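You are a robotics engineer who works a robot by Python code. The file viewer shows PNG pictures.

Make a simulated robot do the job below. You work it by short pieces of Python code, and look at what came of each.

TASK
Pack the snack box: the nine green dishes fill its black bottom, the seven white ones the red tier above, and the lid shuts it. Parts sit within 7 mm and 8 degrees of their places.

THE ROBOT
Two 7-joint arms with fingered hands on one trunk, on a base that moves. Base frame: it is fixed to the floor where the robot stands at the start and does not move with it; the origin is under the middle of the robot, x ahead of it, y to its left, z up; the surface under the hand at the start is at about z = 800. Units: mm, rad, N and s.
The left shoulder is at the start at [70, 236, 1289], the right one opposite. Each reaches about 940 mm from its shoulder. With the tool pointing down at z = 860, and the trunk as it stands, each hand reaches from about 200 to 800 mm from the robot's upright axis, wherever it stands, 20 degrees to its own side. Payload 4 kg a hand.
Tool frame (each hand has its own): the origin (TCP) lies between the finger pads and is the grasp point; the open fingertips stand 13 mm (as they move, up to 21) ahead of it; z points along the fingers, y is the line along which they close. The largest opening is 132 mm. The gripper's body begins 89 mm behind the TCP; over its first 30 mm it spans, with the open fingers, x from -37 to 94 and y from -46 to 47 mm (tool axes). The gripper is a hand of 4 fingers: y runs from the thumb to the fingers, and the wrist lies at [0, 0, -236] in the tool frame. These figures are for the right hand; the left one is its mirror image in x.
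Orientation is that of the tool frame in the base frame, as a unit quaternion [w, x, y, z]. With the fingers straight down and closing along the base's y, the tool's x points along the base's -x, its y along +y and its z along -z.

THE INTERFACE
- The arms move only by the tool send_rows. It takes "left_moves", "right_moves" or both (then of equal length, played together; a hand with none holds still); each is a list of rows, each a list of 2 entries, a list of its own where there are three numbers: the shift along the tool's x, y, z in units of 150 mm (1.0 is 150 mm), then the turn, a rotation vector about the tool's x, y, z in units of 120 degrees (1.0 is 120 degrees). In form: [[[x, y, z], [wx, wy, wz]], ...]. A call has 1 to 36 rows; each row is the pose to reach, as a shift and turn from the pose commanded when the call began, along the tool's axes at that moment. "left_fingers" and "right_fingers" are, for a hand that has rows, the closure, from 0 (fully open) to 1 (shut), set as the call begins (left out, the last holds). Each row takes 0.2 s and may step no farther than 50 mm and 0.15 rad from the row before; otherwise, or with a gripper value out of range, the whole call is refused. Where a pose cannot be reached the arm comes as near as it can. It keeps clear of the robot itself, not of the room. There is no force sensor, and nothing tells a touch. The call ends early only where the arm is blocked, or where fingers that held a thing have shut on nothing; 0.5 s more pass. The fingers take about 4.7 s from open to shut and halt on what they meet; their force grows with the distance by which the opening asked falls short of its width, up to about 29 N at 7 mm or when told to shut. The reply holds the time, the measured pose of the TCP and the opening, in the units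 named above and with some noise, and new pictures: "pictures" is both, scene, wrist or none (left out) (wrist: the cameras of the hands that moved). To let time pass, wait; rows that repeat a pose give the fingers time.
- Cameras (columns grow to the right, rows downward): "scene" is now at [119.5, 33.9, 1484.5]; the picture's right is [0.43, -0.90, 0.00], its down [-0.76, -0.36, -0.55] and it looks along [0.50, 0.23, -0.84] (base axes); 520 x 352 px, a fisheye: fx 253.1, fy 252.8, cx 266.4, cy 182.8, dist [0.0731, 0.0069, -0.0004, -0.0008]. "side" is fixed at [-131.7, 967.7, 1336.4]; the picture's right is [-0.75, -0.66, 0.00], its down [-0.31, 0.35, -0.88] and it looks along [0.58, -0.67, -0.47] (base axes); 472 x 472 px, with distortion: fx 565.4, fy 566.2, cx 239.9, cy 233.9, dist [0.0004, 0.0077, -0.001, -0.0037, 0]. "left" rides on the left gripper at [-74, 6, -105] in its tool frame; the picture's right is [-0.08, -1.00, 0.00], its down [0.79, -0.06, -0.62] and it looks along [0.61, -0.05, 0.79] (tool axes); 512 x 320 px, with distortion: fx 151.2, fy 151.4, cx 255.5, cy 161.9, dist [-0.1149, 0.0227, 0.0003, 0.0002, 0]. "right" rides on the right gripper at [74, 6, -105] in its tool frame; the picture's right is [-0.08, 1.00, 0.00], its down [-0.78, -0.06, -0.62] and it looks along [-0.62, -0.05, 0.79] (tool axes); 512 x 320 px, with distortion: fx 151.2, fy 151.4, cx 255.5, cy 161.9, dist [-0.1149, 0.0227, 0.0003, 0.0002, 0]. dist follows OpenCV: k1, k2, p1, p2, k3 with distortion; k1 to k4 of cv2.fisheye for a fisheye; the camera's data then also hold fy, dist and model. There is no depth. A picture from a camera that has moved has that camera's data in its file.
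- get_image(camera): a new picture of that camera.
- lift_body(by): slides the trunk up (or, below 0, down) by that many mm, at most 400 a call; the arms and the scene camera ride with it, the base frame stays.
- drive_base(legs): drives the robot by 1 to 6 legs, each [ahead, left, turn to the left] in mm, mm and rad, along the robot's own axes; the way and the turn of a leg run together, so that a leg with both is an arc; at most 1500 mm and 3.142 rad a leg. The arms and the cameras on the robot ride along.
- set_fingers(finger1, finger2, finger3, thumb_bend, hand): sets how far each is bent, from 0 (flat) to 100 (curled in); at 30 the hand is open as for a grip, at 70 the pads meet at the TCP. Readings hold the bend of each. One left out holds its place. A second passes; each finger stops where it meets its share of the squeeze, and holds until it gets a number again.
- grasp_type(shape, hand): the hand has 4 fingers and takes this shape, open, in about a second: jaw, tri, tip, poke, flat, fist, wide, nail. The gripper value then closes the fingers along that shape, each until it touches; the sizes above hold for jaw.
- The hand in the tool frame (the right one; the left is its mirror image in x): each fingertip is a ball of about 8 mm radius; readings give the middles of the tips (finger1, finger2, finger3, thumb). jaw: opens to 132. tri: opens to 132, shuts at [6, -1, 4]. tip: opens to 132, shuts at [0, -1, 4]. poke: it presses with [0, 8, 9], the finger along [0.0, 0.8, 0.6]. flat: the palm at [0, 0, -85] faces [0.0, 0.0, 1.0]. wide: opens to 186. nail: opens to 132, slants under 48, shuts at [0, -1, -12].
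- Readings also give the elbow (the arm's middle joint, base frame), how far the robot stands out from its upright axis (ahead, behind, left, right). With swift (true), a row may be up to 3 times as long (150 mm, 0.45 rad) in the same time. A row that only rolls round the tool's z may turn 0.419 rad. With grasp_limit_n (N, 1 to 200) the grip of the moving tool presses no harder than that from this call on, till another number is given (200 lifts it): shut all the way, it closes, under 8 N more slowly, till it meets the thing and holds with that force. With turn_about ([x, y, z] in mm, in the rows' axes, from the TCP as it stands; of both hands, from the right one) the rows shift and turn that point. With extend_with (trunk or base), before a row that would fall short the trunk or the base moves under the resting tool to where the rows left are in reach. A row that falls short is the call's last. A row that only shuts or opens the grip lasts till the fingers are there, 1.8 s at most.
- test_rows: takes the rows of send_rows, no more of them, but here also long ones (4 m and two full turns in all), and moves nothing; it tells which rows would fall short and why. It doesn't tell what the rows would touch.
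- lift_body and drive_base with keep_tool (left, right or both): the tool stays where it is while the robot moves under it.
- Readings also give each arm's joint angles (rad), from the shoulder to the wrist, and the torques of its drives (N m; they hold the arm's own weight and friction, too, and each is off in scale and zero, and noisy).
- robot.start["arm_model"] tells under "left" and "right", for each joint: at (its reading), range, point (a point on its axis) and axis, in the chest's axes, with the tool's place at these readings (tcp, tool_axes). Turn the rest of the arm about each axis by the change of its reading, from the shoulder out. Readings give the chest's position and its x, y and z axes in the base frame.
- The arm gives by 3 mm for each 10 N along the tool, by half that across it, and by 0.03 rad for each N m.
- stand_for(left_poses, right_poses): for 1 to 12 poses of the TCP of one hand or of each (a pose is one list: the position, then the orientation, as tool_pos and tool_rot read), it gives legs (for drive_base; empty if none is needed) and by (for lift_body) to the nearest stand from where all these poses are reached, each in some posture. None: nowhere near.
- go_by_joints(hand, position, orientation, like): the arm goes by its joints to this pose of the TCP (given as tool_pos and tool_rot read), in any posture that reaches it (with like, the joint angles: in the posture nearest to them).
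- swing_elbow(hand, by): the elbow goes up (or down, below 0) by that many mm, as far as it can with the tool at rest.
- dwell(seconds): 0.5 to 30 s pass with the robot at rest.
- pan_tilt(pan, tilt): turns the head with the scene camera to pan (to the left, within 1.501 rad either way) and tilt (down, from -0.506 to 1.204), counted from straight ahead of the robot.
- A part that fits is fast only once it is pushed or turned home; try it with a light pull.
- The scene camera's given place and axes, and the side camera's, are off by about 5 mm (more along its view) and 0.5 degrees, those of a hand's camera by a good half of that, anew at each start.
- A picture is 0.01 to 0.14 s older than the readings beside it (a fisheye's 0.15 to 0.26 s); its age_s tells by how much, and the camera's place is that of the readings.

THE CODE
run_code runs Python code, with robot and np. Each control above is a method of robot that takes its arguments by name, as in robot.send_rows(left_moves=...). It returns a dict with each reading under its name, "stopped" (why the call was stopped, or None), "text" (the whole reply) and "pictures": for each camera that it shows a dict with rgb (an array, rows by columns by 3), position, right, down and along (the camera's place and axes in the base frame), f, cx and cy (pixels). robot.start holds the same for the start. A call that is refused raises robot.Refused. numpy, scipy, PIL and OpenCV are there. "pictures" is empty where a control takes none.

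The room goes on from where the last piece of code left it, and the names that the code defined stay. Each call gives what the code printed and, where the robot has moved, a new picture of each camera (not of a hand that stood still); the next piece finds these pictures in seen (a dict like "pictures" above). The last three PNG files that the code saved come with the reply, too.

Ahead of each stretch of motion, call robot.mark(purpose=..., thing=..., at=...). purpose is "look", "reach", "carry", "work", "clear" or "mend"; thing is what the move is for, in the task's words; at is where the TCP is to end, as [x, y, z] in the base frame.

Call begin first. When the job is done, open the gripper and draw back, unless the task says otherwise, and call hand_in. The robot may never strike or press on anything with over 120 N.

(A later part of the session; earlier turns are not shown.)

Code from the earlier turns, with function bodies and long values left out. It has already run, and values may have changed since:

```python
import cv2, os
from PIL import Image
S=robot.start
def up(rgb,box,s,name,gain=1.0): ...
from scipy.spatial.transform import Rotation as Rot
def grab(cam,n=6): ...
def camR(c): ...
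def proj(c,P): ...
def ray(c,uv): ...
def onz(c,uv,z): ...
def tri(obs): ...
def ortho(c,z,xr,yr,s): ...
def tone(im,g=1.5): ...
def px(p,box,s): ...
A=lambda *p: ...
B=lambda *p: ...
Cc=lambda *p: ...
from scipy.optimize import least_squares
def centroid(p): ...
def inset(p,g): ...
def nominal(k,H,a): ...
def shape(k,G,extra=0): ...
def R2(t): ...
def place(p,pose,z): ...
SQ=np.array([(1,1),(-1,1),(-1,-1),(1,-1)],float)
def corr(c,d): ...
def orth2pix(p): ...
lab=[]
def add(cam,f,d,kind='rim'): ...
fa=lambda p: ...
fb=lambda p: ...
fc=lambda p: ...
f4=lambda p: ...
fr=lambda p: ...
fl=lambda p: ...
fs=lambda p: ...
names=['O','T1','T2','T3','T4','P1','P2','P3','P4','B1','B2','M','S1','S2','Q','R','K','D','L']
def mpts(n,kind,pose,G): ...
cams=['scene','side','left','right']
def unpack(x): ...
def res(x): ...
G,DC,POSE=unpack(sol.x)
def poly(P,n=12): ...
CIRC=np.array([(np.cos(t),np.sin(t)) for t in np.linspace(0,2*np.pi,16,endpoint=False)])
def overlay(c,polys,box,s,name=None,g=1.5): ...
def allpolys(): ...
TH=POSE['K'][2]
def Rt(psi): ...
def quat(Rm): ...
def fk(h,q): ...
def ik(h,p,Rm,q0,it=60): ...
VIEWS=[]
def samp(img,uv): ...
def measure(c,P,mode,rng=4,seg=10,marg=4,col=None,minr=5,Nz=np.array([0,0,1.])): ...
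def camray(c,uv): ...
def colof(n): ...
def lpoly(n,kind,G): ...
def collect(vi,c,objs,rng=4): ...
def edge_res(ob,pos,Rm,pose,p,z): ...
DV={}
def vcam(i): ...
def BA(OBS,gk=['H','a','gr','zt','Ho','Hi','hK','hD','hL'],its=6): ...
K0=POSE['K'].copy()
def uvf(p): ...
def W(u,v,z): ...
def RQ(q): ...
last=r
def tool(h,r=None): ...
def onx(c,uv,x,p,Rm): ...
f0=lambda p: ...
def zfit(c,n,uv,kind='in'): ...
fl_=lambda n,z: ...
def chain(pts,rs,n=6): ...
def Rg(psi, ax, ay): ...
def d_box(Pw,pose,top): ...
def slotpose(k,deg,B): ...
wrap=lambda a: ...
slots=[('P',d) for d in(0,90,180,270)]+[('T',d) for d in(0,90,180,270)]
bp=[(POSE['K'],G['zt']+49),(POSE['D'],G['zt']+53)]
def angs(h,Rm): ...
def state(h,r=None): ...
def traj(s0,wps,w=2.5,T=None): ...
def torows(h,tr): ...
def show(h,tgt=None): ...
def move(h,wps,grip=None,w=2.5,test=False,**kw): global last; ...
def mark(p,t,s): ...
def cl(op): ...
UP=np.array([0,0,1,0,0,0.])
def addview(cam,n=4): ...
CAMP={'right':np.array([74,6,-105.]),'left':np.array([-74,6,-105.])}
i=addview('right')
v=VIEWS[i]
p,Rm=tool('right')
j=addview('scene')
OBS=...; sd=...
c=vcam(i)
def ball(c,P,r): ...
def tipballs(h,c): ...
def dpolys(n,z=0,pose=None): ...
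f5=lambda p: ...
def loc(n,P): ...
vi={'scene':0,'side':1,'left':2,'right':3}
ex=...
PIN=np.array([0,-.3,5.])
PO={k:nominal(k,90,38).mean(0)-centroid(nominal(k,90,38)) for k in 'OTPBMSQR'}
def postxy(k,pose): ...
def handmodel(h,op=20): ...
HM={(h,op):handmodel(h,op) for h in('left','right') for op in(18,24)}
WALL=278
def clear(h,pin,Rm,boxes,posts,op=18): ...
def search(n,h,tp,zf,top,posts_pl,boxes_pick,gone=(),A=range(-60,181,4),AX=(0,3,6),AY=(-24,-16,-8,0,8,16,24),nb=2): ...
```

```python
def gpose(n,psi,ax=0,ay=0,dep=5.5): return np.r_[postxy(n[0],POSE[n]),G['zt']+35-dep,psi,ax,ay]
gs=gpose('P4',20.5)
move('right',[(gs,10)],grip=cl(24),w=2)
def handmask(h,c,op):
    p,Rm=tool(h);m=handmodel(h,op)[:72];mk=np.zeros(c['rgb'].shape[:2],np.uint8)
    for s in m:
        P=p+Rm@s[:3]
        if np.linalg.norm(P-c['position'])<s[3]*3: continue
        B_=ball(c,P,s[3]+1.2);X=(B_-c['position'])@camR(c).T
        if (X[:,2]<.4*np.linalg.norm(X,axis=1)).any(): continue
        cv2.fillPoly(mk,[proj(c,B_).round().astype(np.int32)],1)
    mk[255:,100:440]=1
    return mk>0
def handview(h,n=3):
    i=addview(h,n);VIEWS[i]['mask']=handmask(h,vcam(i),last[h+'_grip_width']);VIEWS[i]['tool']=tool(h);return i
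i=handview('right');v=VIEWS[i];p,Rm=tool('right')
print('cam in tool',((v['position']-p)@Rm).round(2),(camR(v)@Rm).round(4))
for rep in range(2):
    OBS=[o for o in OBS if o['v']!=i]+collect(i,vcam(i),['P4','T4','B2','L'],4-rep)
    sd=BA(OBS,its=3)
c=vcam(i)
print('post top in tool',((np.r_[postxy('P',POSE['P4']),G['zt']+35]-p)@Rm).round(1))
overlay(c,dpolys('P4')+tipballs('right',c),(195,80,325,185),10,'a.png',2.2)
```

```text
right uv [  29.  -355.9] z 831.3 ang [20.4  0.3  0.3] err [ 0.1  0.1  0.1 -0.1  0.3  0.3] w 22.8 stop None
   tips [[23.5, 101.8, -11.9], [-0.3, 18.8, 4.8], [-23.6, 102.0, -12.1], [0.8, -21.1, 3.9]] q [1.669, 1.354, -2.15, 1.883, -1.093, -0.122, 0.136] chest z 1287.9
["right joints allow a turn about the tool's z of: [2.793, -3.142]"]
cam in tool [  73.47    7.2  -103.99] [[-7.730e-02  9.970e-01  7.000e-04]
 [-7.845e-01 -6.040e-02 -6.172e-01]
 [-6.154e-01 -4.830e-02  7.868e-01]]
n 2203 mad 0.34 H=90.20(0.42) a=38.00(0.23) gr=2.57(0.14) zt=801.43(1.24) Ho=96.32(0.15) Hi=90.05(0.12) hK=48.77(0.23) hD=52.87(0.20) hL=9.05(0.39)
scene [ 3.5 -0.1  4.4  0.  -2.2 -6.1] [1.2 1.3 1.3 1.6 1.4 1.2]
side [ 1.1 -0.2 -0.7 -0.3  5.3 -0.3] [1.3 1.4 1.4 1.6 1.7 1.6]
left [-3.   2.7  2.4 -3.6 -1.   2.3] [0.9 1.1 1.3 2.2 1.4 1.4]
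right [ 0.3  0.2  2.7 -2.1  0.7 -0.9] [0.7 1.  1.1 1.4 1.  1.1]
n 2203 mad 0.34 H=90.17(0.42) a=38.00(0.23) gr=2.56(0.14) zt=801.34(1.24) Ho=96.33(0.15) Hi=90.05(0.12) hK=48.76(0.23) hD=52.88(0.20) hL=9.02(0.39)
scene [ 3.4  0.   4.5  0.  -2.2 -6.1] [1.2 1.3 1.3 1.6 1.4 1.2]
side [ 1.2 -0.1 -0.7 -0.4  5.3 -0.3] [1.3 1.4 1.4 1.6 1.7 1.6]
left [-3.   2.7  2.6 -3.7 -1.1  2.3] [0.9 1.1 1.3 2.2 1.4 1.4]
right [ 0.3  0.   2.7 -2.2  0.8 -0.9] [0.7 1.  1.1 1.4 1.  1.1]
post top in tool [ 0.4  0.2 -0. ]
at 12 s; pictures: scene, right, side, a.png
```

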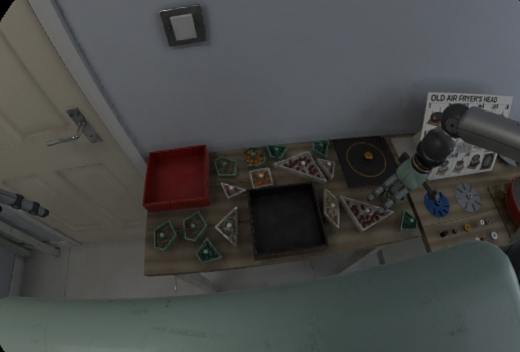

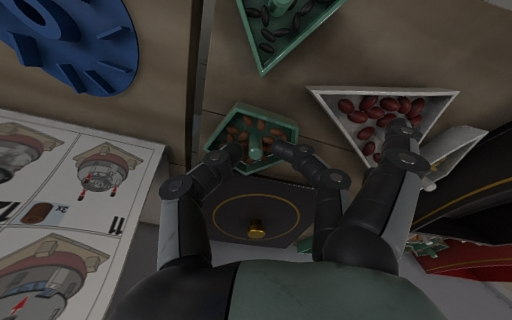

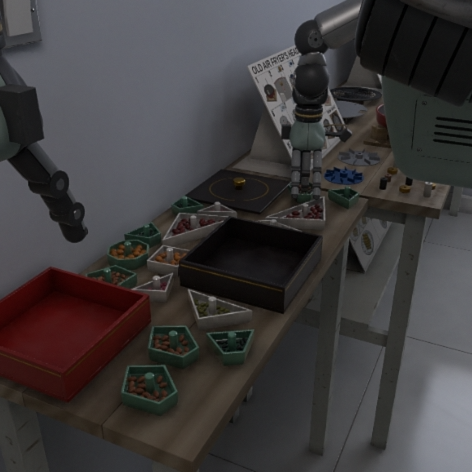

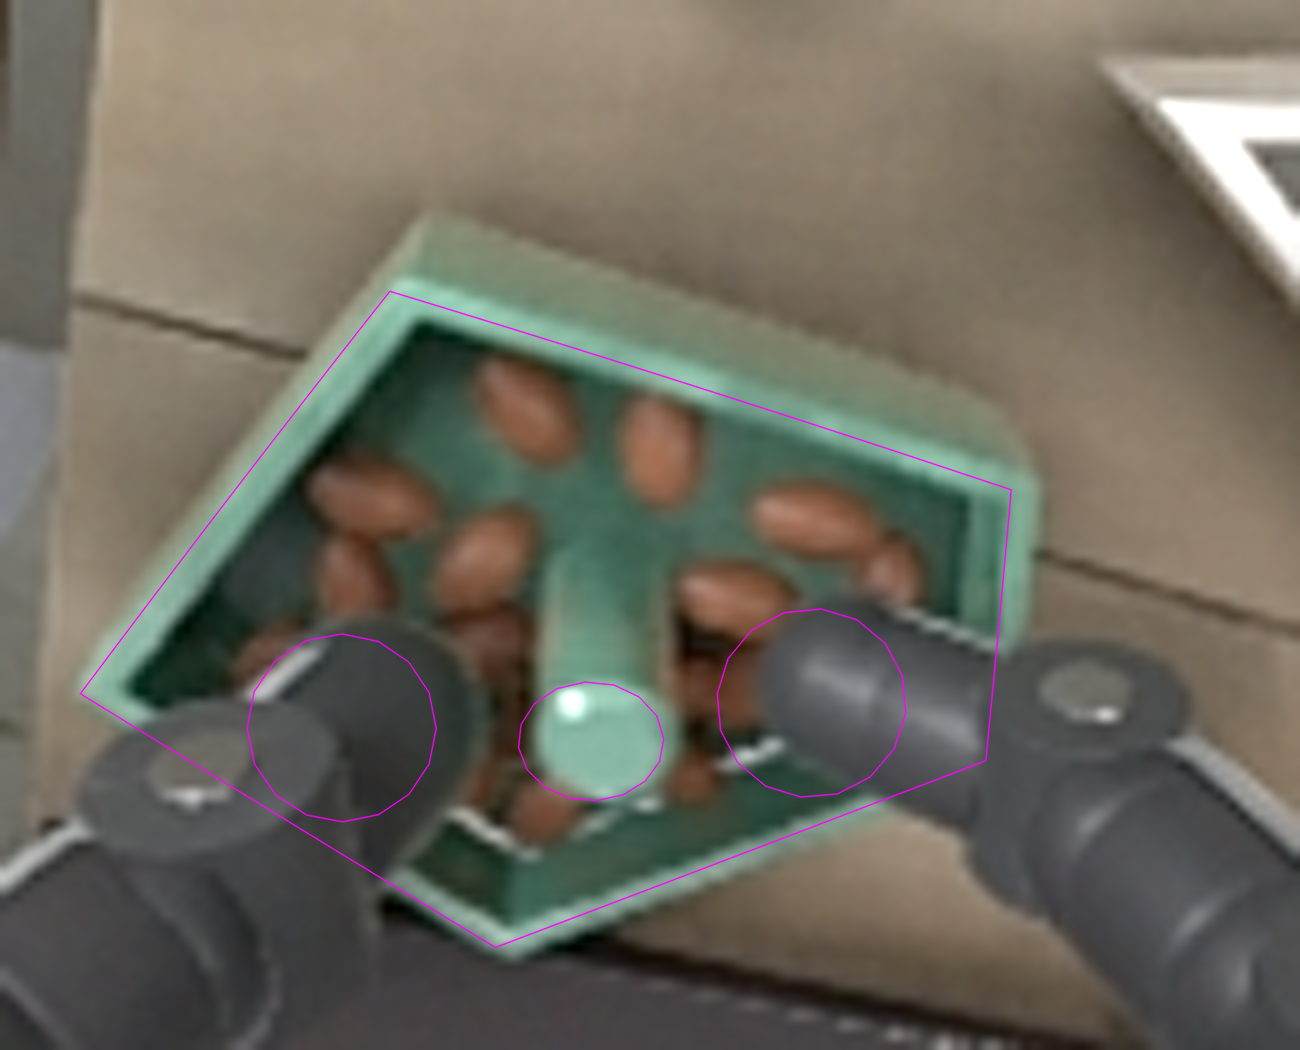

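```python
print(VIEWS[i]['position'],VIEWS[i]['spread'],seen['right']['position'],last['right_tool_pos'])
g_=robot.get_image(camera='right');print(g_['text'],g_['pictures']['right']['position'])
for k in range(2):
    r=robot.dwell(seconds=0.5);p,Rm=tool('right',r);v=robot.get_image(camera='right')['pictures']['right']
    print(r['clock'],p,r['right_tool_rot'],v['position'],((v['position']-p)@Rm).round(2),v['along'],r['chest position'],r['robot x, y, heading'],r['right_fingertips'])
last=r
```

```text
[479.7 -79.4 939.9] [0. 0. 0.] [479.7 -79.4 939.9] [543.5, -41.2, 836.3]
taken [479.7 -79.4 939.9]
12.1 [543.6 -41.  836.3] [0.002, -0.31, 0.951, 0.003] [479.9 -79.3 939.9] [  73.45    7.06 -103.99] [ 0.527   0.3298 -0.7833] [39.5, 289.6, 1287.9] [37.8, 289.6, 0.274] [[23.5, 101.8, -11.9], [-0.3, 18.8, 4.8], [-23.6, 102.0, -12.1], [0.8, -21.1, 3.9]]
12.6 [543.6 -41.  836.4] [0.002, -0.31, 0.951, 0.003] [479.9 -79.4 940. ] [  73.51    6.98 -103.99] [ 0.5271  0.3298 -0.7832] [39.5, 289.6, 1287.9] [37.8, 289.6, 0.274] [[23.5, 101.8, -11.9], [-0.3, 18.8, 4.8], [-23.6, 102.0, -12.1], [0.8, -21.1, 3.9]]
at 13 s; pictures: scene, side
```

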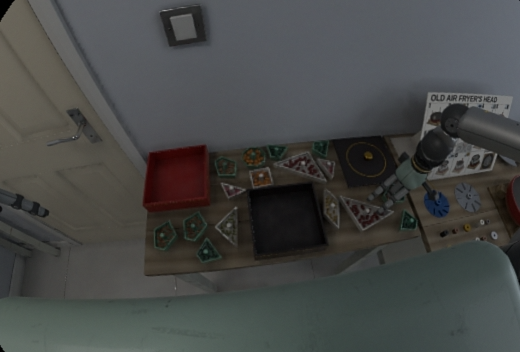

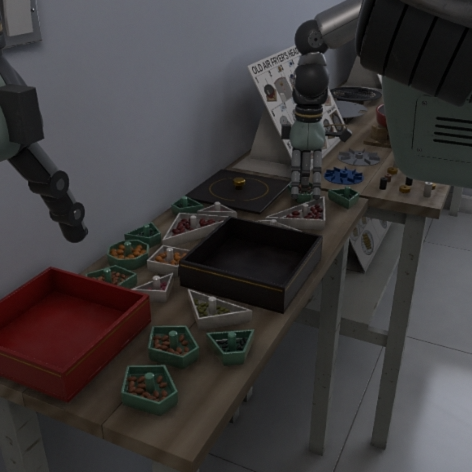

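```python
def fixcam(i,p,Rm): VIEWS[i]['position']=np.array(p)+Rm@CAMP[VIEWS[i]['cam']]
fixcam(2,*tool('left',S));fixcam(3,*tool('right',S))
fixcam(5,[220.5,819.0,1124.3],RQ([-0.001,-0.1372,0.9905,-0.0015]));fixcam(6,[475.65,497.65,1037.7],RQ([-0.001,-0.137,0.991,-0.0015]))
VIEWS[7]['position']=VIEWS[7]['position']+Rg(19.9,3.8,8)@(CAMP['right']-[75.02,4.61,-105.54])
fixcam(9,*tool('right'))
def handview(h,n=3):
    i=addview(h,n);fixcam(i,*tool(h));VIEWS[i]['mask']=handmask(h,vcam(i),last[h+'_grip_width']);VIEWS[i]['tool']=tool(h);return i
def BA(OBS,gk=['H','a','gr','zt','Ho','Hi','hK','hD','hL'],its=6,quiet=False):
    objs=sorted(set(o.get('key',o['n']) for o in OBS));vs=sorted(set(o['v'] for o in OBS))
    ic=len(gk);iv=ic+24;io=iv+6*len(vs)
    x=np.r_[[G[k] for k in gk],np.concatenate([DC[c] for c in cams]),np.concatenate([DV.get(i,np.zeros(6)) for i in vs]),np.concatenate([POSE[n] for n in objs])]
    pw=np.zeros(len(x));pw[ic:iv]=1/np.concatenate([np.array([3,3,5,5,5,5])*(1 if c in('scene','side') else .6) for c in cams])
    pw[iv:io]=np.concatenate([1/np.array([1.2]*3+[2]*3 if VIEWS[i]['cam']=='scene' else [.3]*3+[1.5]*3) for i in vs])
    for it in range(its):
        Hm=np.diag(pw**2+1e-6);b=-pw**2*x;ss=[]
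        for ob in OBS:
            v=VIEWS[ob['v']];a=ic+6*cams.index(v['cam']);bb=iv+6*vs.index(ob['v']);o=io+3*objs.index(ob.get('key',ob['n']))
            y=np.r_[x[:ic],x[a:a+6]+x[bb:bb+6],x[o:o+3]];Rm=camR(v)
            def f(y,pz=None):
                g=dict(G);g.update(zip(gk,y[:ic]));p,z=pz or lpoly(ob['n'],ob['kind'],g);d=y[ic:ic+6]
                return edge_res(ob,v['position']+d[:3]@Rm,cv2.Rodrigues(d[3:]/1000)[0].T@Rm,y[-3:],p,g['zt']+z+(g[ob['on']] if 'on' in ob else 0))/np.hypot(.25*ob['mpp'],.15)
            r0=f(y);pz=lpoly(ob['n'],ob['kind'],{**G,**dict(zip(gk,y[:ic]))})
            J=np.stack([(f(y+1e-4*np.eye(len(y))[k],pz if k>=ic else None)-r0)/1e-4 for k in range(len(y))],1)
            J=np.c_[J[:,:ic+6],J[:,ic:]];idx=np.r_[np.arange(ic),a+np.arange(6),bb+np.arange(6),o+np.arange(3)]
            w=1/(1+(r0/(1.5 if it>1 else 4))**2)**2*0.4;ss+=list(r0)
            Hm[np.ix_(idx,idx)]+=J.T@(J*w[:,None]);b[idx]-=J.T@(w*r0)
        x=x+np.linalg.solve(Hm,b)
    sd=np.sqrt(np.diag(np.linalg.inv(Hm)))
    G.update(zip(gk,x[:ic]))
    for j,c in enumerate(cams): DC[c]=x[ic+6*j:ic+6*j+6].copy()
    for j,i in enumerate(vs): DV[i]=x[iv+6*j:iv+6*j+6].copy()
    for j,n in enumerate(objs): POSE[n]=x[io+3*j:io+3*j+3].copy()
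    if not quiet:
        print('n',len(ss),'mad',round(np.median(np.abs(ss)),2),' '.join(f'{k}={G[k]:.2f}({s:.2f})' for k,s in zip(gk,sd)))
        for j,c in enumerate(cams): print(c,DC[c].round(1),sd[ic+6*j:ic+6*j+6].round(1))
    return {n:sd[io+3*j:io+3*j+3] for j,n in enumerate(objs)}
sd=BA(OBS,its=7);print({k:v.round(1) for k,v in DV.items()})
c=vcam(9);p,Rm=tool('right')
print('post top in tool',((np.r_[postxy('P',POSE['P4']),G['zt']+35]-p)@Rm).round(1))
overlay(c,dpolys('P4')+tipballs('right',c),(195,80,325,185),10,'a.png',2.2)
```

```text
n 2203 mad 0.34 H=90.56(0.41) a=38.13(0.23) gr=2.66(0.14) zt=801.37(1.30) Ho=96.36(0.15) Hi=90.09(0.12) hK=48.74(0.23) hD=52.83(0.20) hL=9.01(0.39)
scene [ 1.8 -0.9  4.5  0.  -1.2 -5.7] [1.3 1.4 1.5 1.8 1.7 1.4]
side [-0.6 -0.  -1.4 -0.3  5.7 -0. ] [1.3 1.4 1.4 1.6 1.7 1.6]
left [-2.8  2.3  1.2 -3.2 -1.3  2.9] [0.9 1.1 1.4 2.3 1.4 1.4]
right [-0.3  0.8  2.  -2.3 -0.6 -1. ] [0.7 1.  1.1 1.4 1.  1.1]
{0: array([ 0. , -0. , -0.4,  0.2,  0.1,  0. ]), 1: array([-0. , -0. , -0. , -0. ,  0.5, -0. ]), 2: array([-0.2, -0.1, -0. ,  0.7, -0.7, -0.4]), 3: array([-0. ,  0. ,  0. , -0.4,  0. , -0.9]), 4: array([ 0.3, -0.1,  0.3, -0. , -1. , -1.1]), 5: array([ 0.1,  0.1,  0.1, -1.5,  0.3,  1.1]), 6: array([-0.1,  0.1, -0.1, -0.6,  0.1,  0.8]), 7: array([-0.2, -0.1, -0. ,  0.4, -0.2, -0.4]), 8: array([-0.1,  0. ,  0.4, -0.2,  0.8,  0.2]), 9: array([ 0.2, -0.1,  0.1,  0.1, -0.1,  0.2])}
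post top in tool [-0.6  0.1  0. ]
at 13 s; pictures: a.png
```

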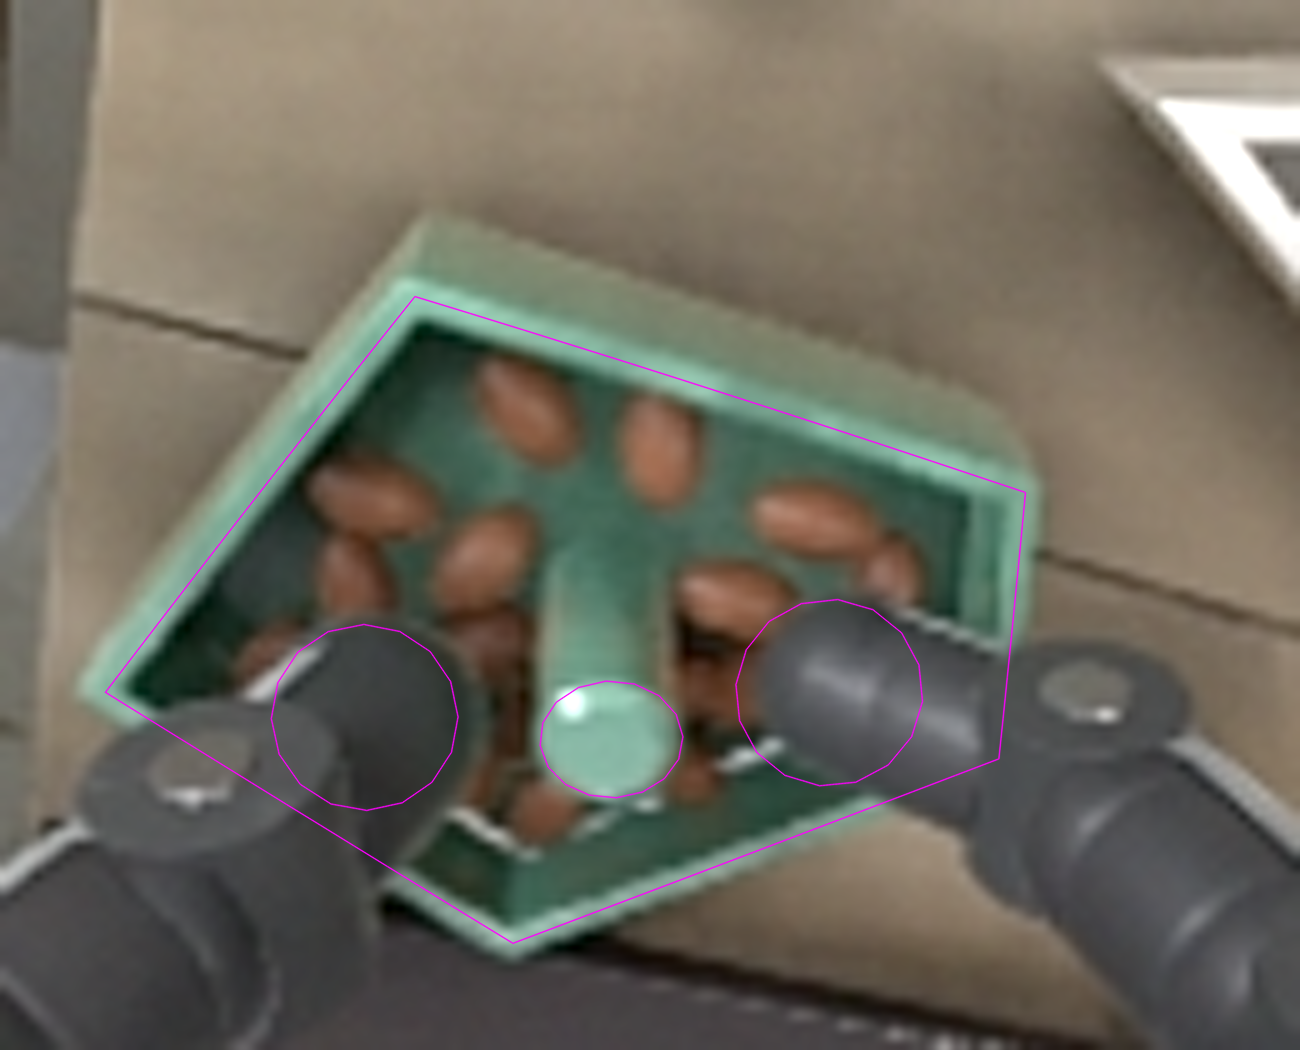

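```python
PIN=np.array([0,.3,5.])
def grip(h,tgt,val,n=1,**kw):
    global last
    rows=torows(h,[tgt]*n) if tgt is not None else [[[0,0,0],[0,0,0]]]*n
    last=robot.send_rows(**{h+'_moves':rows,h+'_fingers':float(val)},**kw);show(h,tgt)
grip('right',gpose('P4',20.5,dep=6),1,n=4,grasp_limit_n=12)
i=handview('right');c=vcam(i)
overlay(c,dpolys('P4')+tipballs('right',c),(195,80,325,185),10,'a.png',2.2)
```

```text
right uv [  27.8 -354.4] z 830.1 ang [20.5  0.  -0.5] err [-1.8  0.3 -0.3  0.   0.  -0.5] w 7.1 stop None
   tips [[22.8, 101.5, -10.4], [0.1, 9.5, 5.5], [-23.1, 100.7, -10.3], [-0.4, -14.2, 3.4]] q [1.665, 1.34, -2.15, 1.874, -1.1, -0.119, 0.141] chest z 1287.9
at 14 s; pictures: scene, right, side, a.png
```

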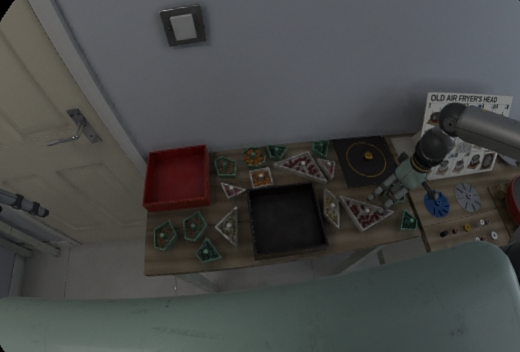

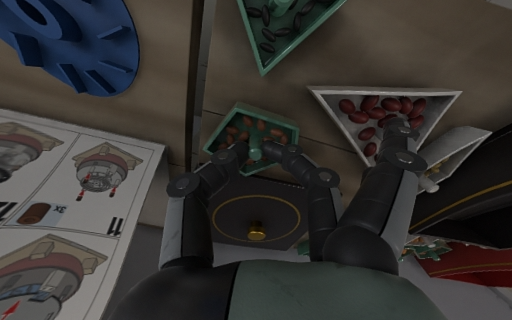

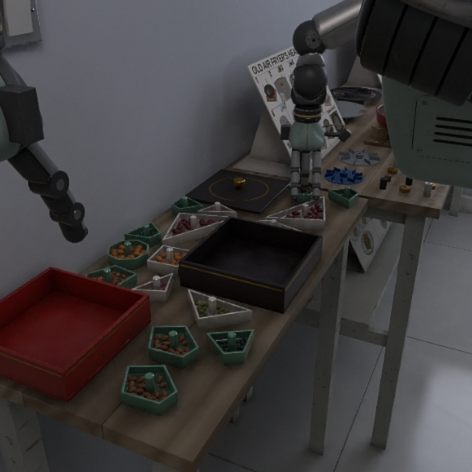

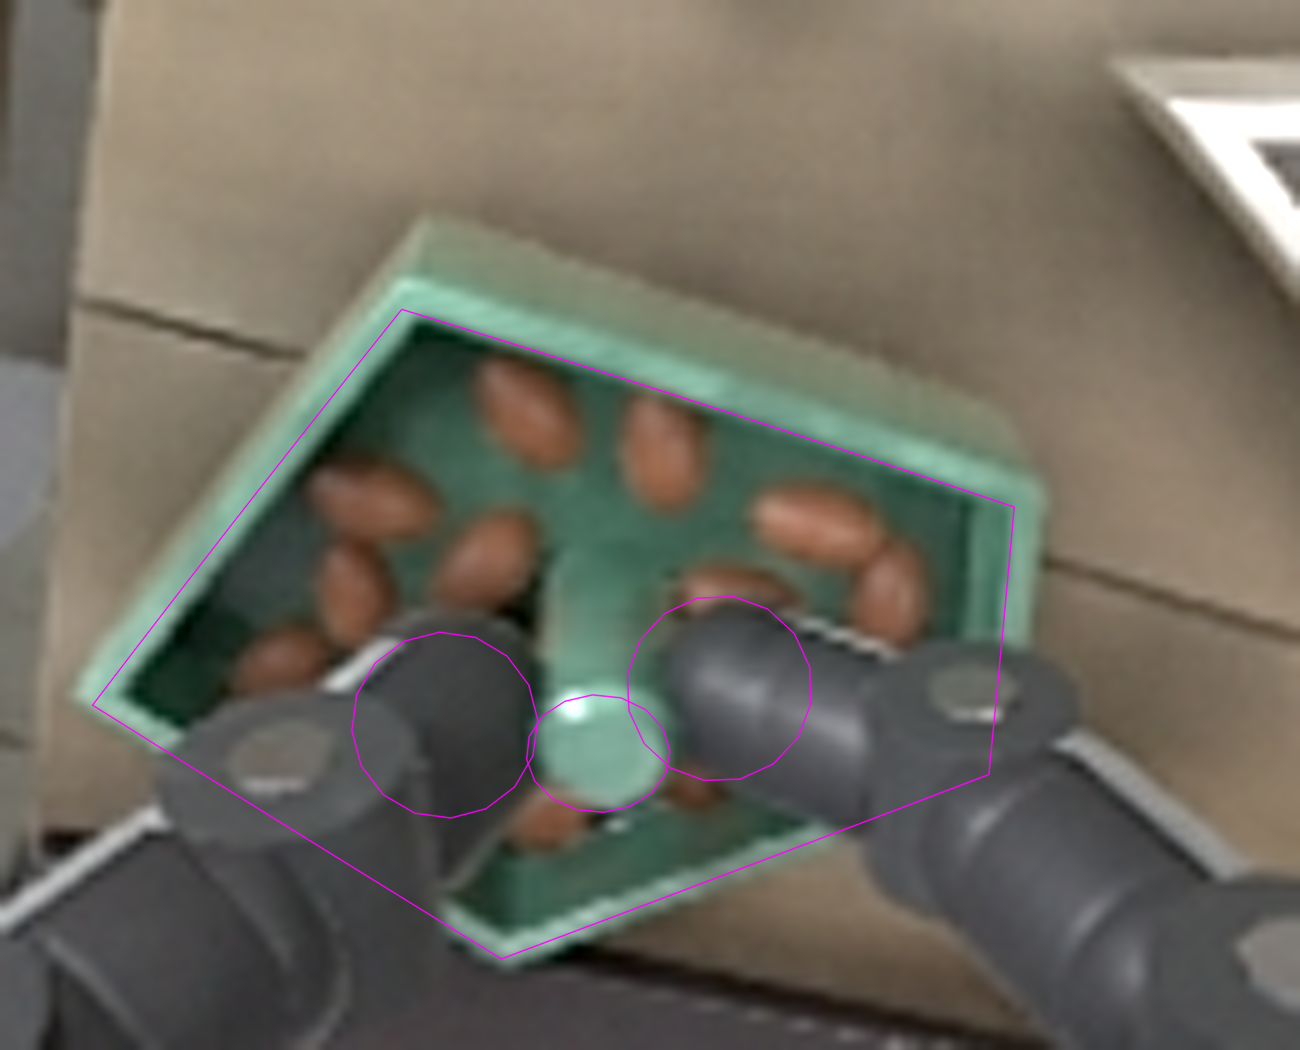

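```python
def locate(i,objs,sp=1.0,sr=4,rngs=(4,3),ret=False):
    v=VIEWS[i];Rm=camR(v)
    for rg in rngs:
        obs=collect(i,vcam(i),objs,rg);pz=[lpoly(o['n'],o['kind'],G) for o in obs]
        def f(x):
            d=x+DC[v['cam']];pos=v['position']+d[:3]@Rm;Rn=cv2.Rodrigues(d[3:]/1000)[0].T@Rm
            r=np.concatenate([edge_res(o,pos,Rn,POSE[o.get('key',o['n'])],p,G['zt']+z+(G[o['on']] if 'on' in o else 0))/np.hypot(.25*o['mpp'],.15) for o,(p,z) in zip(obs,pz)])
            r=np.sign(r)*1.5*np.sqrt(np.log1p((r/1.5)**2))*.7
            return np.r_[r,x[:3]/sp,x[3:]/sr]
        s=least_squares(f,DV.get(i,np.zeros(6)));DV[i]=s.x
    sd=np.sqrt(np.diag(np.linalg.inv(s.jac.T@s.jac)))
    print('view',i,'dv',s.x.round(1),'sd',sd.round(1),'n',len(s.fun)-6,'mad',np.median(abs(s.fun)).round(2))
    return obs
p,Rm=tool('right');print(((seen['right']['position']-p)@Rm).round(2),(camR(seen['right'])@Rm).round(4))
for k in(7,9,10): locate(k,['T4','B2','L','P4','R'],2,8)
for k in(3,6): locate(k,names,2,8)
for k in(7,9,10): print(vcam(k)['position'].round(1),VIEWS[k]['position'].round(1))
print(seen['right']['position'])
```

```text
[  74.11    5.17 -103.49] [[-0.078   0.997  -0.0023]
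 [-0.7837 -0.0627 -0.618 ]
 [-0.6162 -0.0464  0.7862]]
view 7 dv [-0.6 -1.2  0.1 -6.3  2.7 -0. ] sd [0.3 0.4 0.3 2.1 1.5 1. ] n 84 mad 0.3
view 9 dv [ 0.3 -0.1  0.4  0.5  0.7  0.8] sd [0.2 0.3 0.3 1.8 1.5 1.2] n 61 mad 0.29
view 10 dv [-1.1  0.5  1.3 -1.  -0.1  1.5] sd [0.2 0.3 0.3 1.6 1.5 1.2] n 60 mad 0.28
view 3 dv [ 0.1 -0.  -0.  -0.8  0.  -1.1] sd [0.3 0.5 0.2 1.3 0.7 0.5] n 275 mad 0.22
view 6 dv [-0.2  0.2 -0.2 -0.6  0.4  1.1] sd [0.2 0.3 0.2 1.1 0.6 0.4] n 301 mad 0.15
[474.2 -97.7 962.4] [472.8 -97.6 964.3]
[481.8 -79.5 939.5] [480.1 -80.5 941. ]
[483.2 -78.6 938.8] [479.9 -79.  940.7]
[480.3 -79.7 939.2]
at 14 s; pictures: none, as the robot has not moved
```

```python
EST={}
_tool=tool
def tool(h,r=None):
    if r is None and h in EST: return EST[h]
    r=r or last;return np.array(r[h+'_tool_pos'],float),RQ(r[h+'_tool_rot'])
ON={}   # object -> name of the floor height it stands on
KEY={n:n for n in names}
G['fK']=5.;G['fD']=54.;G['sD']=45.
def zof(n): return G['zt']+(G[ON[n]] if n in ON else 0)
def collect(vi,c,objs,rng=4):
    o=[]
    for n in objs:
        for kind,mode in ([('ridge','ridge')] if n not in 'KDL' else [('out',0)] if n=='L' else [('in',1),('out',0)]):
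            p,z=lpoly(n,kind,G);P=place(p,POSE[n],zof(n)+z)
            ms=measure(c,P,mode,rng if kind=='ridge' else min(rng,3.),seg=8 if kind=='ridge' else 15,col=colof(n) if kind=='ridge' else 'red' if n=='D' else None,minr=3 if kind=='ridge' else 1.5)
            keep=[]
            for m in ms:
                e=P[(m[0]+1)%len(P)]-P[m[0]];nn=np.array([e[1],-e[0],0]);facing=(c['position']-P[m[0]])@nn>0
                if n in 'KD' and (m[2]>2.8 or (kind=='out' and facing)): continue
                if kind=='ridge' and hidden(c,onz(c,m[1],P[0,2])[0] if False else None,m[1],P[0,2]): continue
                keep.append(m)
            ms=keep
            if ms:
                ob=dict(v=vi,n=n,kind=kind,e=np.array([m[0] for m in ms]),uv=np.array([m[1] for m in ms]),d=camray(c,[m[1] for m in ms]),mpp=np.array([m[2] for m in ms]))
                if kind=='ridge':
                    vv=ob['d']@camR(c);X=c['position']+vv*((P[0,2]-c['position'][2])/vv[:,2])[:,None];ok=np.ones(len(X),bool)
                    for b in 'KD':
                        top=zof(b)+G['h'+b]
                        if top>P[0,2]:
                            for z_ in np.linspace(P[0,2]+3,top,25): ok&=d_box(X+vv*((z_-P[0,2])/vv[:,2])[:,None],POSE[b],top)>(1.5 if z_>top-1 else .1)
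                    if not ok.any(): continue
                    for k in('e','uv','d','mpp'): ob[k]=ob[k][ok]
                if n in ON: ob['on']=ON[n]
                o.append(ob)
    return o
def hidden(*a): return False
HELD={}
def handview(h,n=3,objs=None):
    global OBS
    EST.pop(h,None);i=addview(h,n);v=VIEWS[i];p,Rm=tool(h)
    v['position']=.5*(v['position']+p+Rm@CAMP[h]);EST[h]=(v['position']-Rm@CAMP[h],Rm)
    v['mask']=v['hmask']=handmask(h,vcam(i),max(last[h+'_grip_width'],11))
    if h in HELD:
        nm,t,Rl=HELD[h];mk=v['mask'].astype(np.uint8)
        sh=shape(nm[0],G,-4)-PO[nm[0]] if nm not in 'DL' else SQ*100
        Pw=np.vstack([poly(EST[h][0]+(t+np.c_[sh,np.full(len(sh),z)]@Rl.T)@Rm.T) for z in((-30,-6) if nm not in 'DL' else(-45,10) if nm=='D' else (-28,-15))])
        X=(Pw-v['position'])@camR(v).T;Pw=Pw[X[:,2]>.38*np.linalg.norm(X,axis=1)]
        cv2.fillPoly(mk,[cv2.convexHull(proj(vcam(i),Pw).round().astype(np.int32))],1);v['mask']=mk>0
    if objs is None: objs=[m for m in names if m not in HIDE and m not in[x[0] for x in HELD.values()] and np.linalg.norm(POSE[m][:2]-p[:2])<(300 if m in 'KDL' else 230)]
    OBS=OBS+locate(i,objs,.8,1.5)
    EST[h]=(corr(v,DV[i])['position']-Rm@CAMP[h],Rm);return i
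HIDE=set()
def retire(n):
    k=n+'_%d'%len(VIEWS);POSE[k]=POSE[n].copy()
    for o in OBS:
        if o['n']==n and 'key' not in o: o['key']=k
def Rz(t): return Rot.from_euler('z',t).as_matrix()
def take(h,n):
    p,Rm=tool(h);HELD[h]=(n,(np.r_[postxy(n[0],POSE[n]),zof(n)+29]-p)@Rm,Rm.T@Rz(POSE[n][2]));retire(n);print('pinch point in tool',HELD[h][1].round(1))
def move(h,wps,grip=None,w=2.5,test=False,**kw):
    global last
    rows=torows(h,traj(state(h),wps,w));a={h+'_moves':rows}
    tx=robot.test_rows(**a)['text']
    if test or not tx.startswith('every row is in reach'):
        print(len(rows),tx)
        if test: return
        raise RuntimeError('not in reach')
    if grip is not None: a[h+'_fingers']=float(grip)
    last=robot.send_rows(**a,**kw);EST.pop(h,None);show(h,np.array(wps[-1][0],float))
    if last['stopped']: raise RuntimeError(last['text'])
def grip(h,tgt,val,n=1,**kw):
    global last
    rows=torows(h,[tgt]*n) if tgt is not None else [[[0,0,0],[0,0,0]]]*n
    last=robot.send_rows(**{h+'_moves':rows,h+'_fingers':float(val)},**kw);EST.pop(h,None);show(h,tgt)
def heldworld(h):
    n,t,Rl=HELD[h];p,Rm=tool(h);return p+Rm@t,Rm@Rl
def hpolys(n): return [(lpoly(n,'ridge',G)[0]-PO[n[0]],-7),(CIRC*5.8,6)]
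def fitheld(h,i,name='a.png',extra=[],box=(150,40,370,215),s=6):
    n=HELD[h][0];c=vcam(i);c['mask']=VIEWS[i]['hmask'];p,Rm=tool(h);P0,Rw0=heldworld(h);x=np.zeros(7)
    def pose(x): return P0+Rm@x[:3],cv2.Rodrigues(Rm@np.radians(x[3:6]))[0]@Rw0
    for rg in(5,3,2.5):
        Pw,Rw=pose(x);obs=[]
        for k,(pl,z) in enumerate(hpolys(n)):
            cc=dict(c)
            if k: cc.pop('mask')
            ms=measure(cc,Pw+np.c_[pl,np.full(len(pl),z)]@Rw.T,-1 if k else 'ridge',2.5 if k else rg,seg=6,marg=0 if k else 3,col=None if k else colof(n),minr=3)
            if ms: obs.append((k,pl,z,dict(e=np.array([m[0] for m in ms]),d=camray(c,[m[1] for m in ms]),mpp=np.array([m[2] for m in ms]))))
        def f(x):
            Pw,Rw=pose(x)
            r=np.concatenate([(edge_res(o,(c['position']-Pw)@Rw,camR(c)@Rw,np.zeros(3),pl,z)-k*x[6])/np.hypot(.25*o['mpp'],.15)/(1+k) for k,pl,z,o in obs])
            return np.r_[np.sign(r)*1.5*np.sqrt(np.log1p((r/1.5)**2))*.8,x/[1,1.5,.8,3,4,4,.4]]
        so=least_squares(f,x);x=so.x
    Pw,Rw=pose(x);HELD[h]=(n,(Pw-p)@Rm,Rm.T@Rw);sd=np.sqrt(np.diag(np.linalg.inv(so.jac.T@so.jac)))
    print('held',n,'dx',x.round(1),'sd',sd.round(1),'n',len(so.fun)-7,'mad',np.median(abs(so.fun)).round(2),'| uvK',((Pw[:2]-POSE['K'][:2])@R2(POSE['K'][2])).round(1),'bottom',round(Pw[2]-29-G['zt'],1),'yawK',round(wrap(np.degrees(np.arctan2(Rw[1,0],Rw[0,0])-POSE['K'][2])),1),'tilt',np.degrees(Rw[:2,2]@R2(TH)).round(1))
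    overlay(c,[Pw+np.c_[pl,np.full(len(pl),z)]@Rw.T for pl,z in hpolys(n)]+extra,box,s,name,2.2)
def putpose(h,tp,zf):
    """hand state that sets the held dish at pose tp on a floor zf over the table, keeping the lean"""
    n,t,Rl=HELD[h];s=state(h);Pw,Rw=heldworld(h)
    d=wrap(np.degrees(tp[2]-np.arctan2(Rw[1,0],Rw[0,0])));mid=75 if h=='right' else 105
    a=np.r_[wrap(s[3]+d-mid)+mid,s[4:]];Rm=Rg(*a)
    tm=t+Rl@np.array([0,0,-18.])
    return np.r_[np.r_[postxy(n[0],tp),G['zt']+zf+11]-Rm@(tm-PIN),a]
def off(u,v,z=0): return np.r_[R2(TH)@[u,v],z,0,0,0]
def boxpolys(b='K'): return [place(SQ*x,POSE[b],zof(b)+G['h'+b]) for x in(90,96.2)]
v=VIEWS[10];EST['right']=(corr(v,DV[10])['position']-tool('right')[1]@CAMP['right'],tool('right')[1])
take('right','P4')
ps=putpose('right',slotpose('P',270,POSE['K']),5);s0=state('right');print(ps)
mark('carry','green dish',ps)
move('right',[(s0+UP*40,14),(.5*(s0+ps)+UP*68,28),(ps+off(-6,6,62),28),(ps+off(-6,6,52),12)])
i=handview('right');fitheld('right',i,extra=boxpolys(),box=(100,0,420,240),s=4)
```

```text
pinch point in tool [-0.2  0.2  4. ]
[ 4.85423574e+02  2.54746640e+02  8.34386512e+02  4.50527758e+01
  3.37156116e-02 -4.71450542e-01]
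right uv [ 45.4 -48.5] z 887.0 ang [45.1  0.1 -0.6] err [-1.9  0.   0.6  0.   0.1 -0.1] w 7.2 stop None
   tips [[22.8, 78.0, 3.9], [0.1, 9.5, 5.5], [-22.2, 79.2, 4.1], [-0.4, -14.2, 3.4]] q [1.644, 0.611, -1.95, 2.1, -1.255, -0.112, 0.672] chest z 1288.2
view 11 dv [ 0.7  0.   1.  -1.   1.4  0.1] sd [0.2 0.2 0.1 1.  0.6 0.5] n 192 mad 0.33
held P4 dx [-0.3 -0.4  0.4 -0.5 -0.3 -1.  -0.1] sd [0.2 0.2 0.4 1.1 0.6 0.5 0.2] n 36 mad 0.25 | uvK [ 47.1 -47.8] bottom 56.0 yawK -89.0 tilt [ 0.3 -0.5]
at 18 s; pictures: scene, right, side, a.png
```

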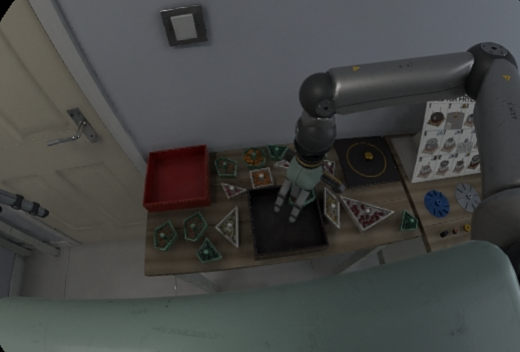

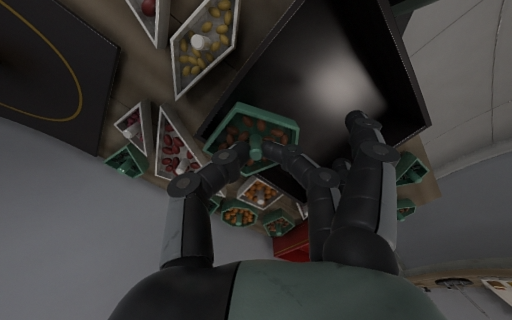

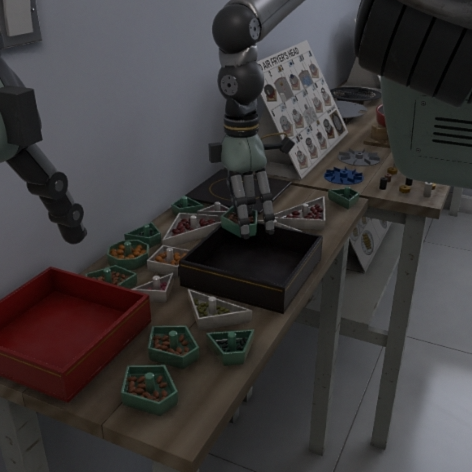

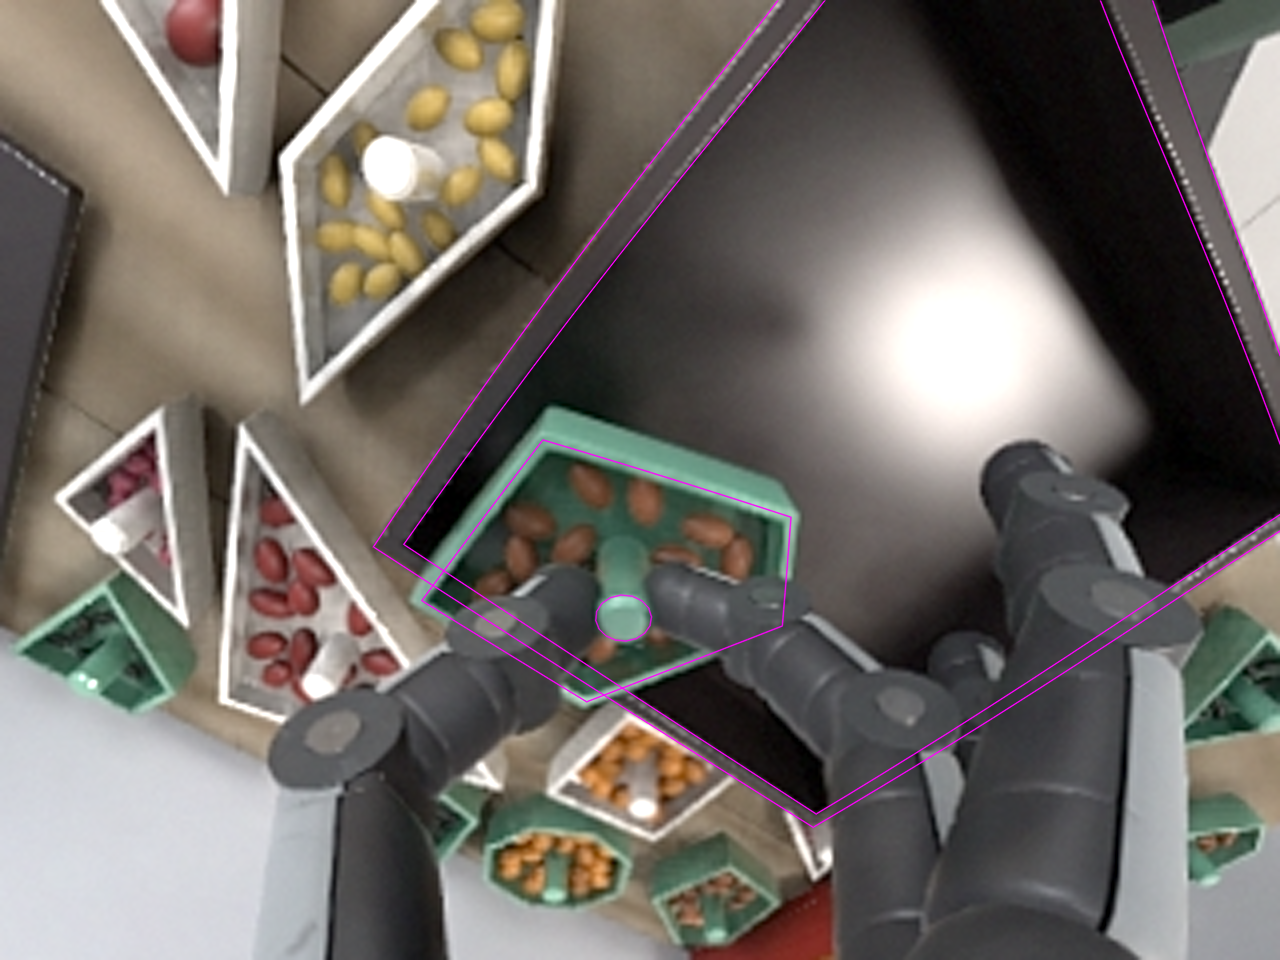

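```python
print(last['text'])
sd=BA(OBS,its=5)
a=overlay(seen['right'],[],(150,60,450,260),3);b=overlay(robot.get_image(camera='right')['pictures']['right'],[],(150,60,450,260),3)
Image.fromarray(np.hstack([a,b])).save('a.png')
```

```text
clock: 18.3
left_tool_pos: [220.1, 818.7, 1124.7]
left_tool_rot: [-0.001, -0.137, 0.991, -0.001]
left_grip_width: 131.9
left_shape: jaw
left_bend: [30.0, 30.0, 30.0, 30.0]
left_fingertips: [[-22.7, 74.0, 4.5], [-0.3, 73.5, 5.6], [23.4, 73.7, 5.8], [0.4, -76.1, 3.1]]
left_joint angles: [0.298, 2.288, -0.278, 2.281, -1.15, 0.56, -2.52]
left_joint torques: [4.88, 12.55, 6.5, -4.24, -0.05, 0.0, 0.07]
left_elbow: [-68.0, 780.8, 1510.3]
right_tool_pos: [476.4, 258.8, 892.0]
right_tool_rot: [-0.005, -0.506, 0.862, -0.002]
right_grip_width: 7.2
right_shape: tip
right_bend: [26.0, 69.0, 26.0, 67.0]
right_fingertips: [[22.8, 78.0, 3.9], [0.1, 9.5, 5.5], [-22.2, 79.2, 4.1], [-0.4, -14.2, 3.4]]
right_joint angles: [1.644, 0.611, -1.95, 2.1, -1.255, -0.112, 0.672]
right_joint torques: [17.52, 1.1, 8.07, 1.4, 0.06, -0.1, 0.15]
right_elbow: [508.1, -9.0, 1296.3]
right joints allow a turn about the tool's z of: [2.269, -3.84]
trunk travel left (down, up): [-769.0, 171.0]
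robot x, y, heading: [37.8, 289.6, 0.274]
stands out: [476.0, 288.0, 587.0, 485.0]
chest position: [39.1, 292.2, 1288.2]
chest axes: [[0.9625, 0.2712, -0.0026], [-0.2712, 0.9625, -0.0009], [0.0022, 0.0016, 1.0]]
head pan, tilt: [-0.148, 1.049]
n 2395 mad 0.35 H=90.41(0.36) a=38.14(0.20) gr=2.62(0.12) zt=801.68(1.28) Ho=96.25(0.13) Hi=90.15(0.11) hK=49.01(0.20) hD=52.88(0.20) hL=9.10(0.36)
scene [ 2.3 -1.3  5.   0.7 -1.3 -5.5] [1.2 1.3 1.4 1.7 1.6 1.3]
side [-0.9 -0.8 -0.6 -0.4  5.4  0.2] [1.1 1.3 1.3 1.6 1.7 1.6]
left [-2.3  1.9  0.5 -2.9 -1.5  2.8] [0.8 1.1 1.3 2.3 1.4 1.4]
right [-0.7  1.4  2.6 -2.9  0.  -0.8] [0.5 0.9 1.1 1.2 0.9 1. ]
at 18 s; pictures: a.png
```

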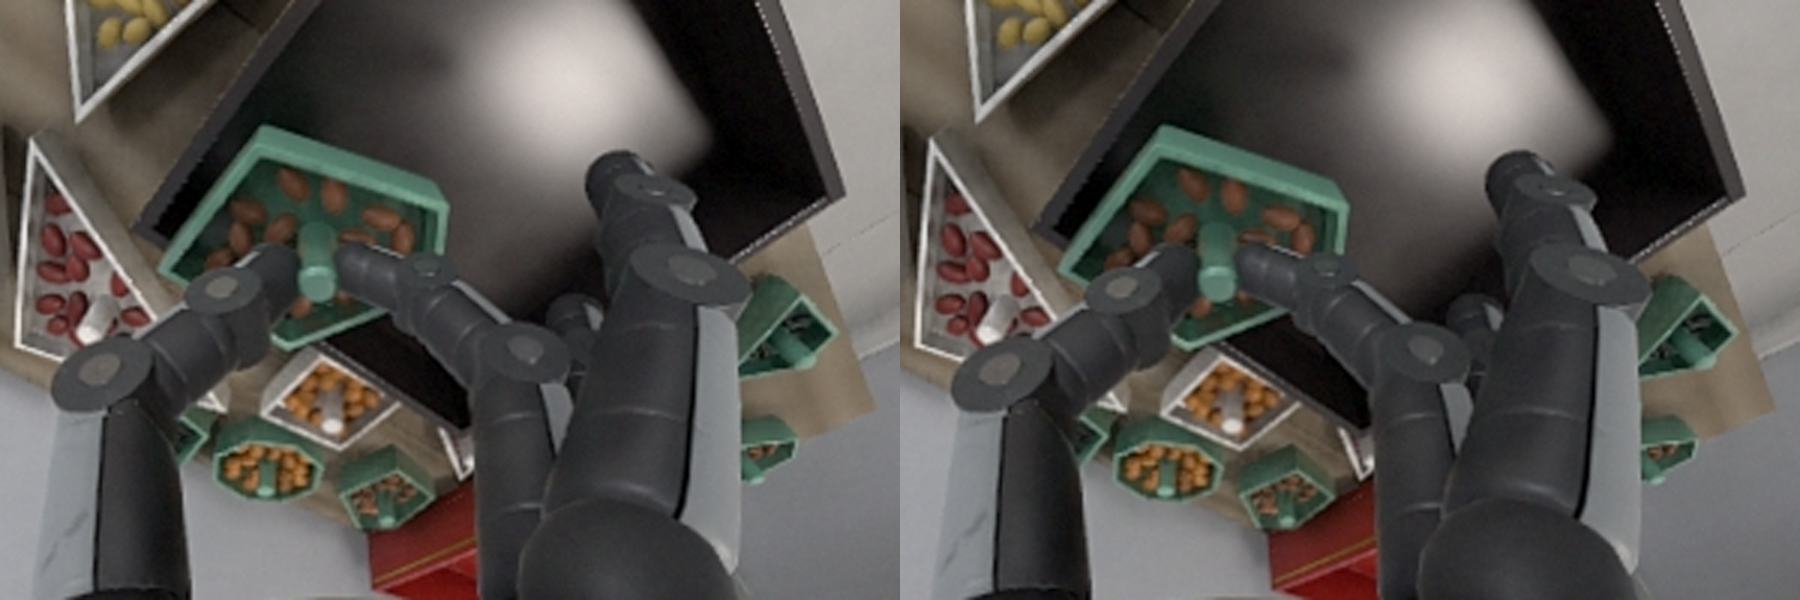

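```python
def handmodel(h,op=20,idle=None):
    y=op/2;rs=[8,9.5,10.5,11]
    o=chain([(0,y+7.7,5.3),(0,y+25,-10),(0,42+y*.45,-42),(0,34,-89)],rs)+chain([(0,-y-9.7,4.6),(0,-y-19,-15.5),(0,-43-y*.5,-43),(0,-34,-89)],[9.3,11,12,12])
    b=2 if idle is None else idle
    J=np.array([[(100.5,-9.8),(83,-26),(63,-51)],[(74,5),(68,-19),(58.5,-48.5)],[(8,5),(26,-9),(42,-42)]],float)
    Jb=[[np.interp(b,[2,30,70],J[:,k,m]) for m in(0,1)] for k in range(3)]
    for x in(23,-23): o+=chain([(x,*Jb[0]),(x,*Jb[1]),(x,*Jb[2]),(x,34,-89)],rs)
    o+=[np.array(v,float) for v in [(0,0,-110,47),(0,0,-150,38),(0,0,-190,38),(0,0,-236,45),(0,0,-310,52),(78,6,-110,22),(-36,0,-125,18)]]
    o=np.array(o)
    if h=='left': o[:,0]*=-1
    return o
def handmask(h,c,op):
    p,Rm=tool(h);m=handmodel(h,op,last[h+'_bend'][0])[:72];mk=np.zeros(c['rgb'].shape[:2],np.uint8)
    for s in m:
        P=p+Rm@s[:3]
        if np.linalg.norm(P-c['position'])<s[3]*3: continue
        B_=ball(c,P,s[3]+1.2);X=(B_-c['position'])@camR(c).T
        if (X[:,2]<.4*np.linalg.norm(X,axis=1)).any(): continue
        cv2.fillPoly(mk,[proj(c,B_).round().astype(np.int32)],1)
    mk[255:,100:440]=1
    return mk>0
def reest(h,i):
    Rm=tool(h)[1];EST[h]=(corr(VIEWS[i],DV[i])['position']-Rm@CAMP[h],Rm)
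reest('right',i);fitheld('right',i,name=None)
ps=putpose('right',slotpose('P',270,POSE['K']),5)
move('right',[(ps+off(-4,4,12),13),(ps+off(-1,1,3),5),(ps+off(0,0,-.5),3)],w=2)
i=handview('right');fitheld('right',i,extra=boxpolys(),box=(100,0,420,240),s=4);print(last['right_joint torques'])
```

```text
held P4 dx [-0.8 -0.4  0.  -0.3 -0.  -0.1 -0.1] sd [0.2 0.2 0.4 1.1 0.6 0.5 0.2] n 36 mad 0.25 | uvK [ 47.3 -47.8] bottom 56.2 yawK -88.9 tilt [ 0.5 -0.7]
right uv [ 52.5 -55.8] z 836.5 ang [44.1 -0.4 -0.5] err [-0.3  0.   1.9  0.1 -0.5  0.1] w 7.6 stop None
   tips [[22.8, 78.0, 3.9], [0.1, 9.5, 5.5], [-22.2, 79.2, 4.1], [-0.2, -13.1, 2.6]] q [1.548, 0.593, -2.007, 1.993, -1.173, -0.197, 0.595] chest z 1290.4
view 12 dv [-1.1  0.6  1.2  0.1  1.   1.8] sd [0.2 0.2 0.1 0.8 0.6 0.5] n 160 mad 0.27
held P4 dx [ 0.8  0.6 -0.7 -1.1 -0.5  0.5 -0.1] sd [0.3 0.2 0.5 1.2 0.6 0.7 0.2] n 30 mad 0.29 | uvK [ 54.5 -54.3] bottom 6.2 yawK -90.4 tilt [ 0.5 -1.6]
[16.9, 0.38, 7.16, 0.53, 0.03, -0.29, 0.11]
at 20 s; pictures: scene, right, side, a.png
```

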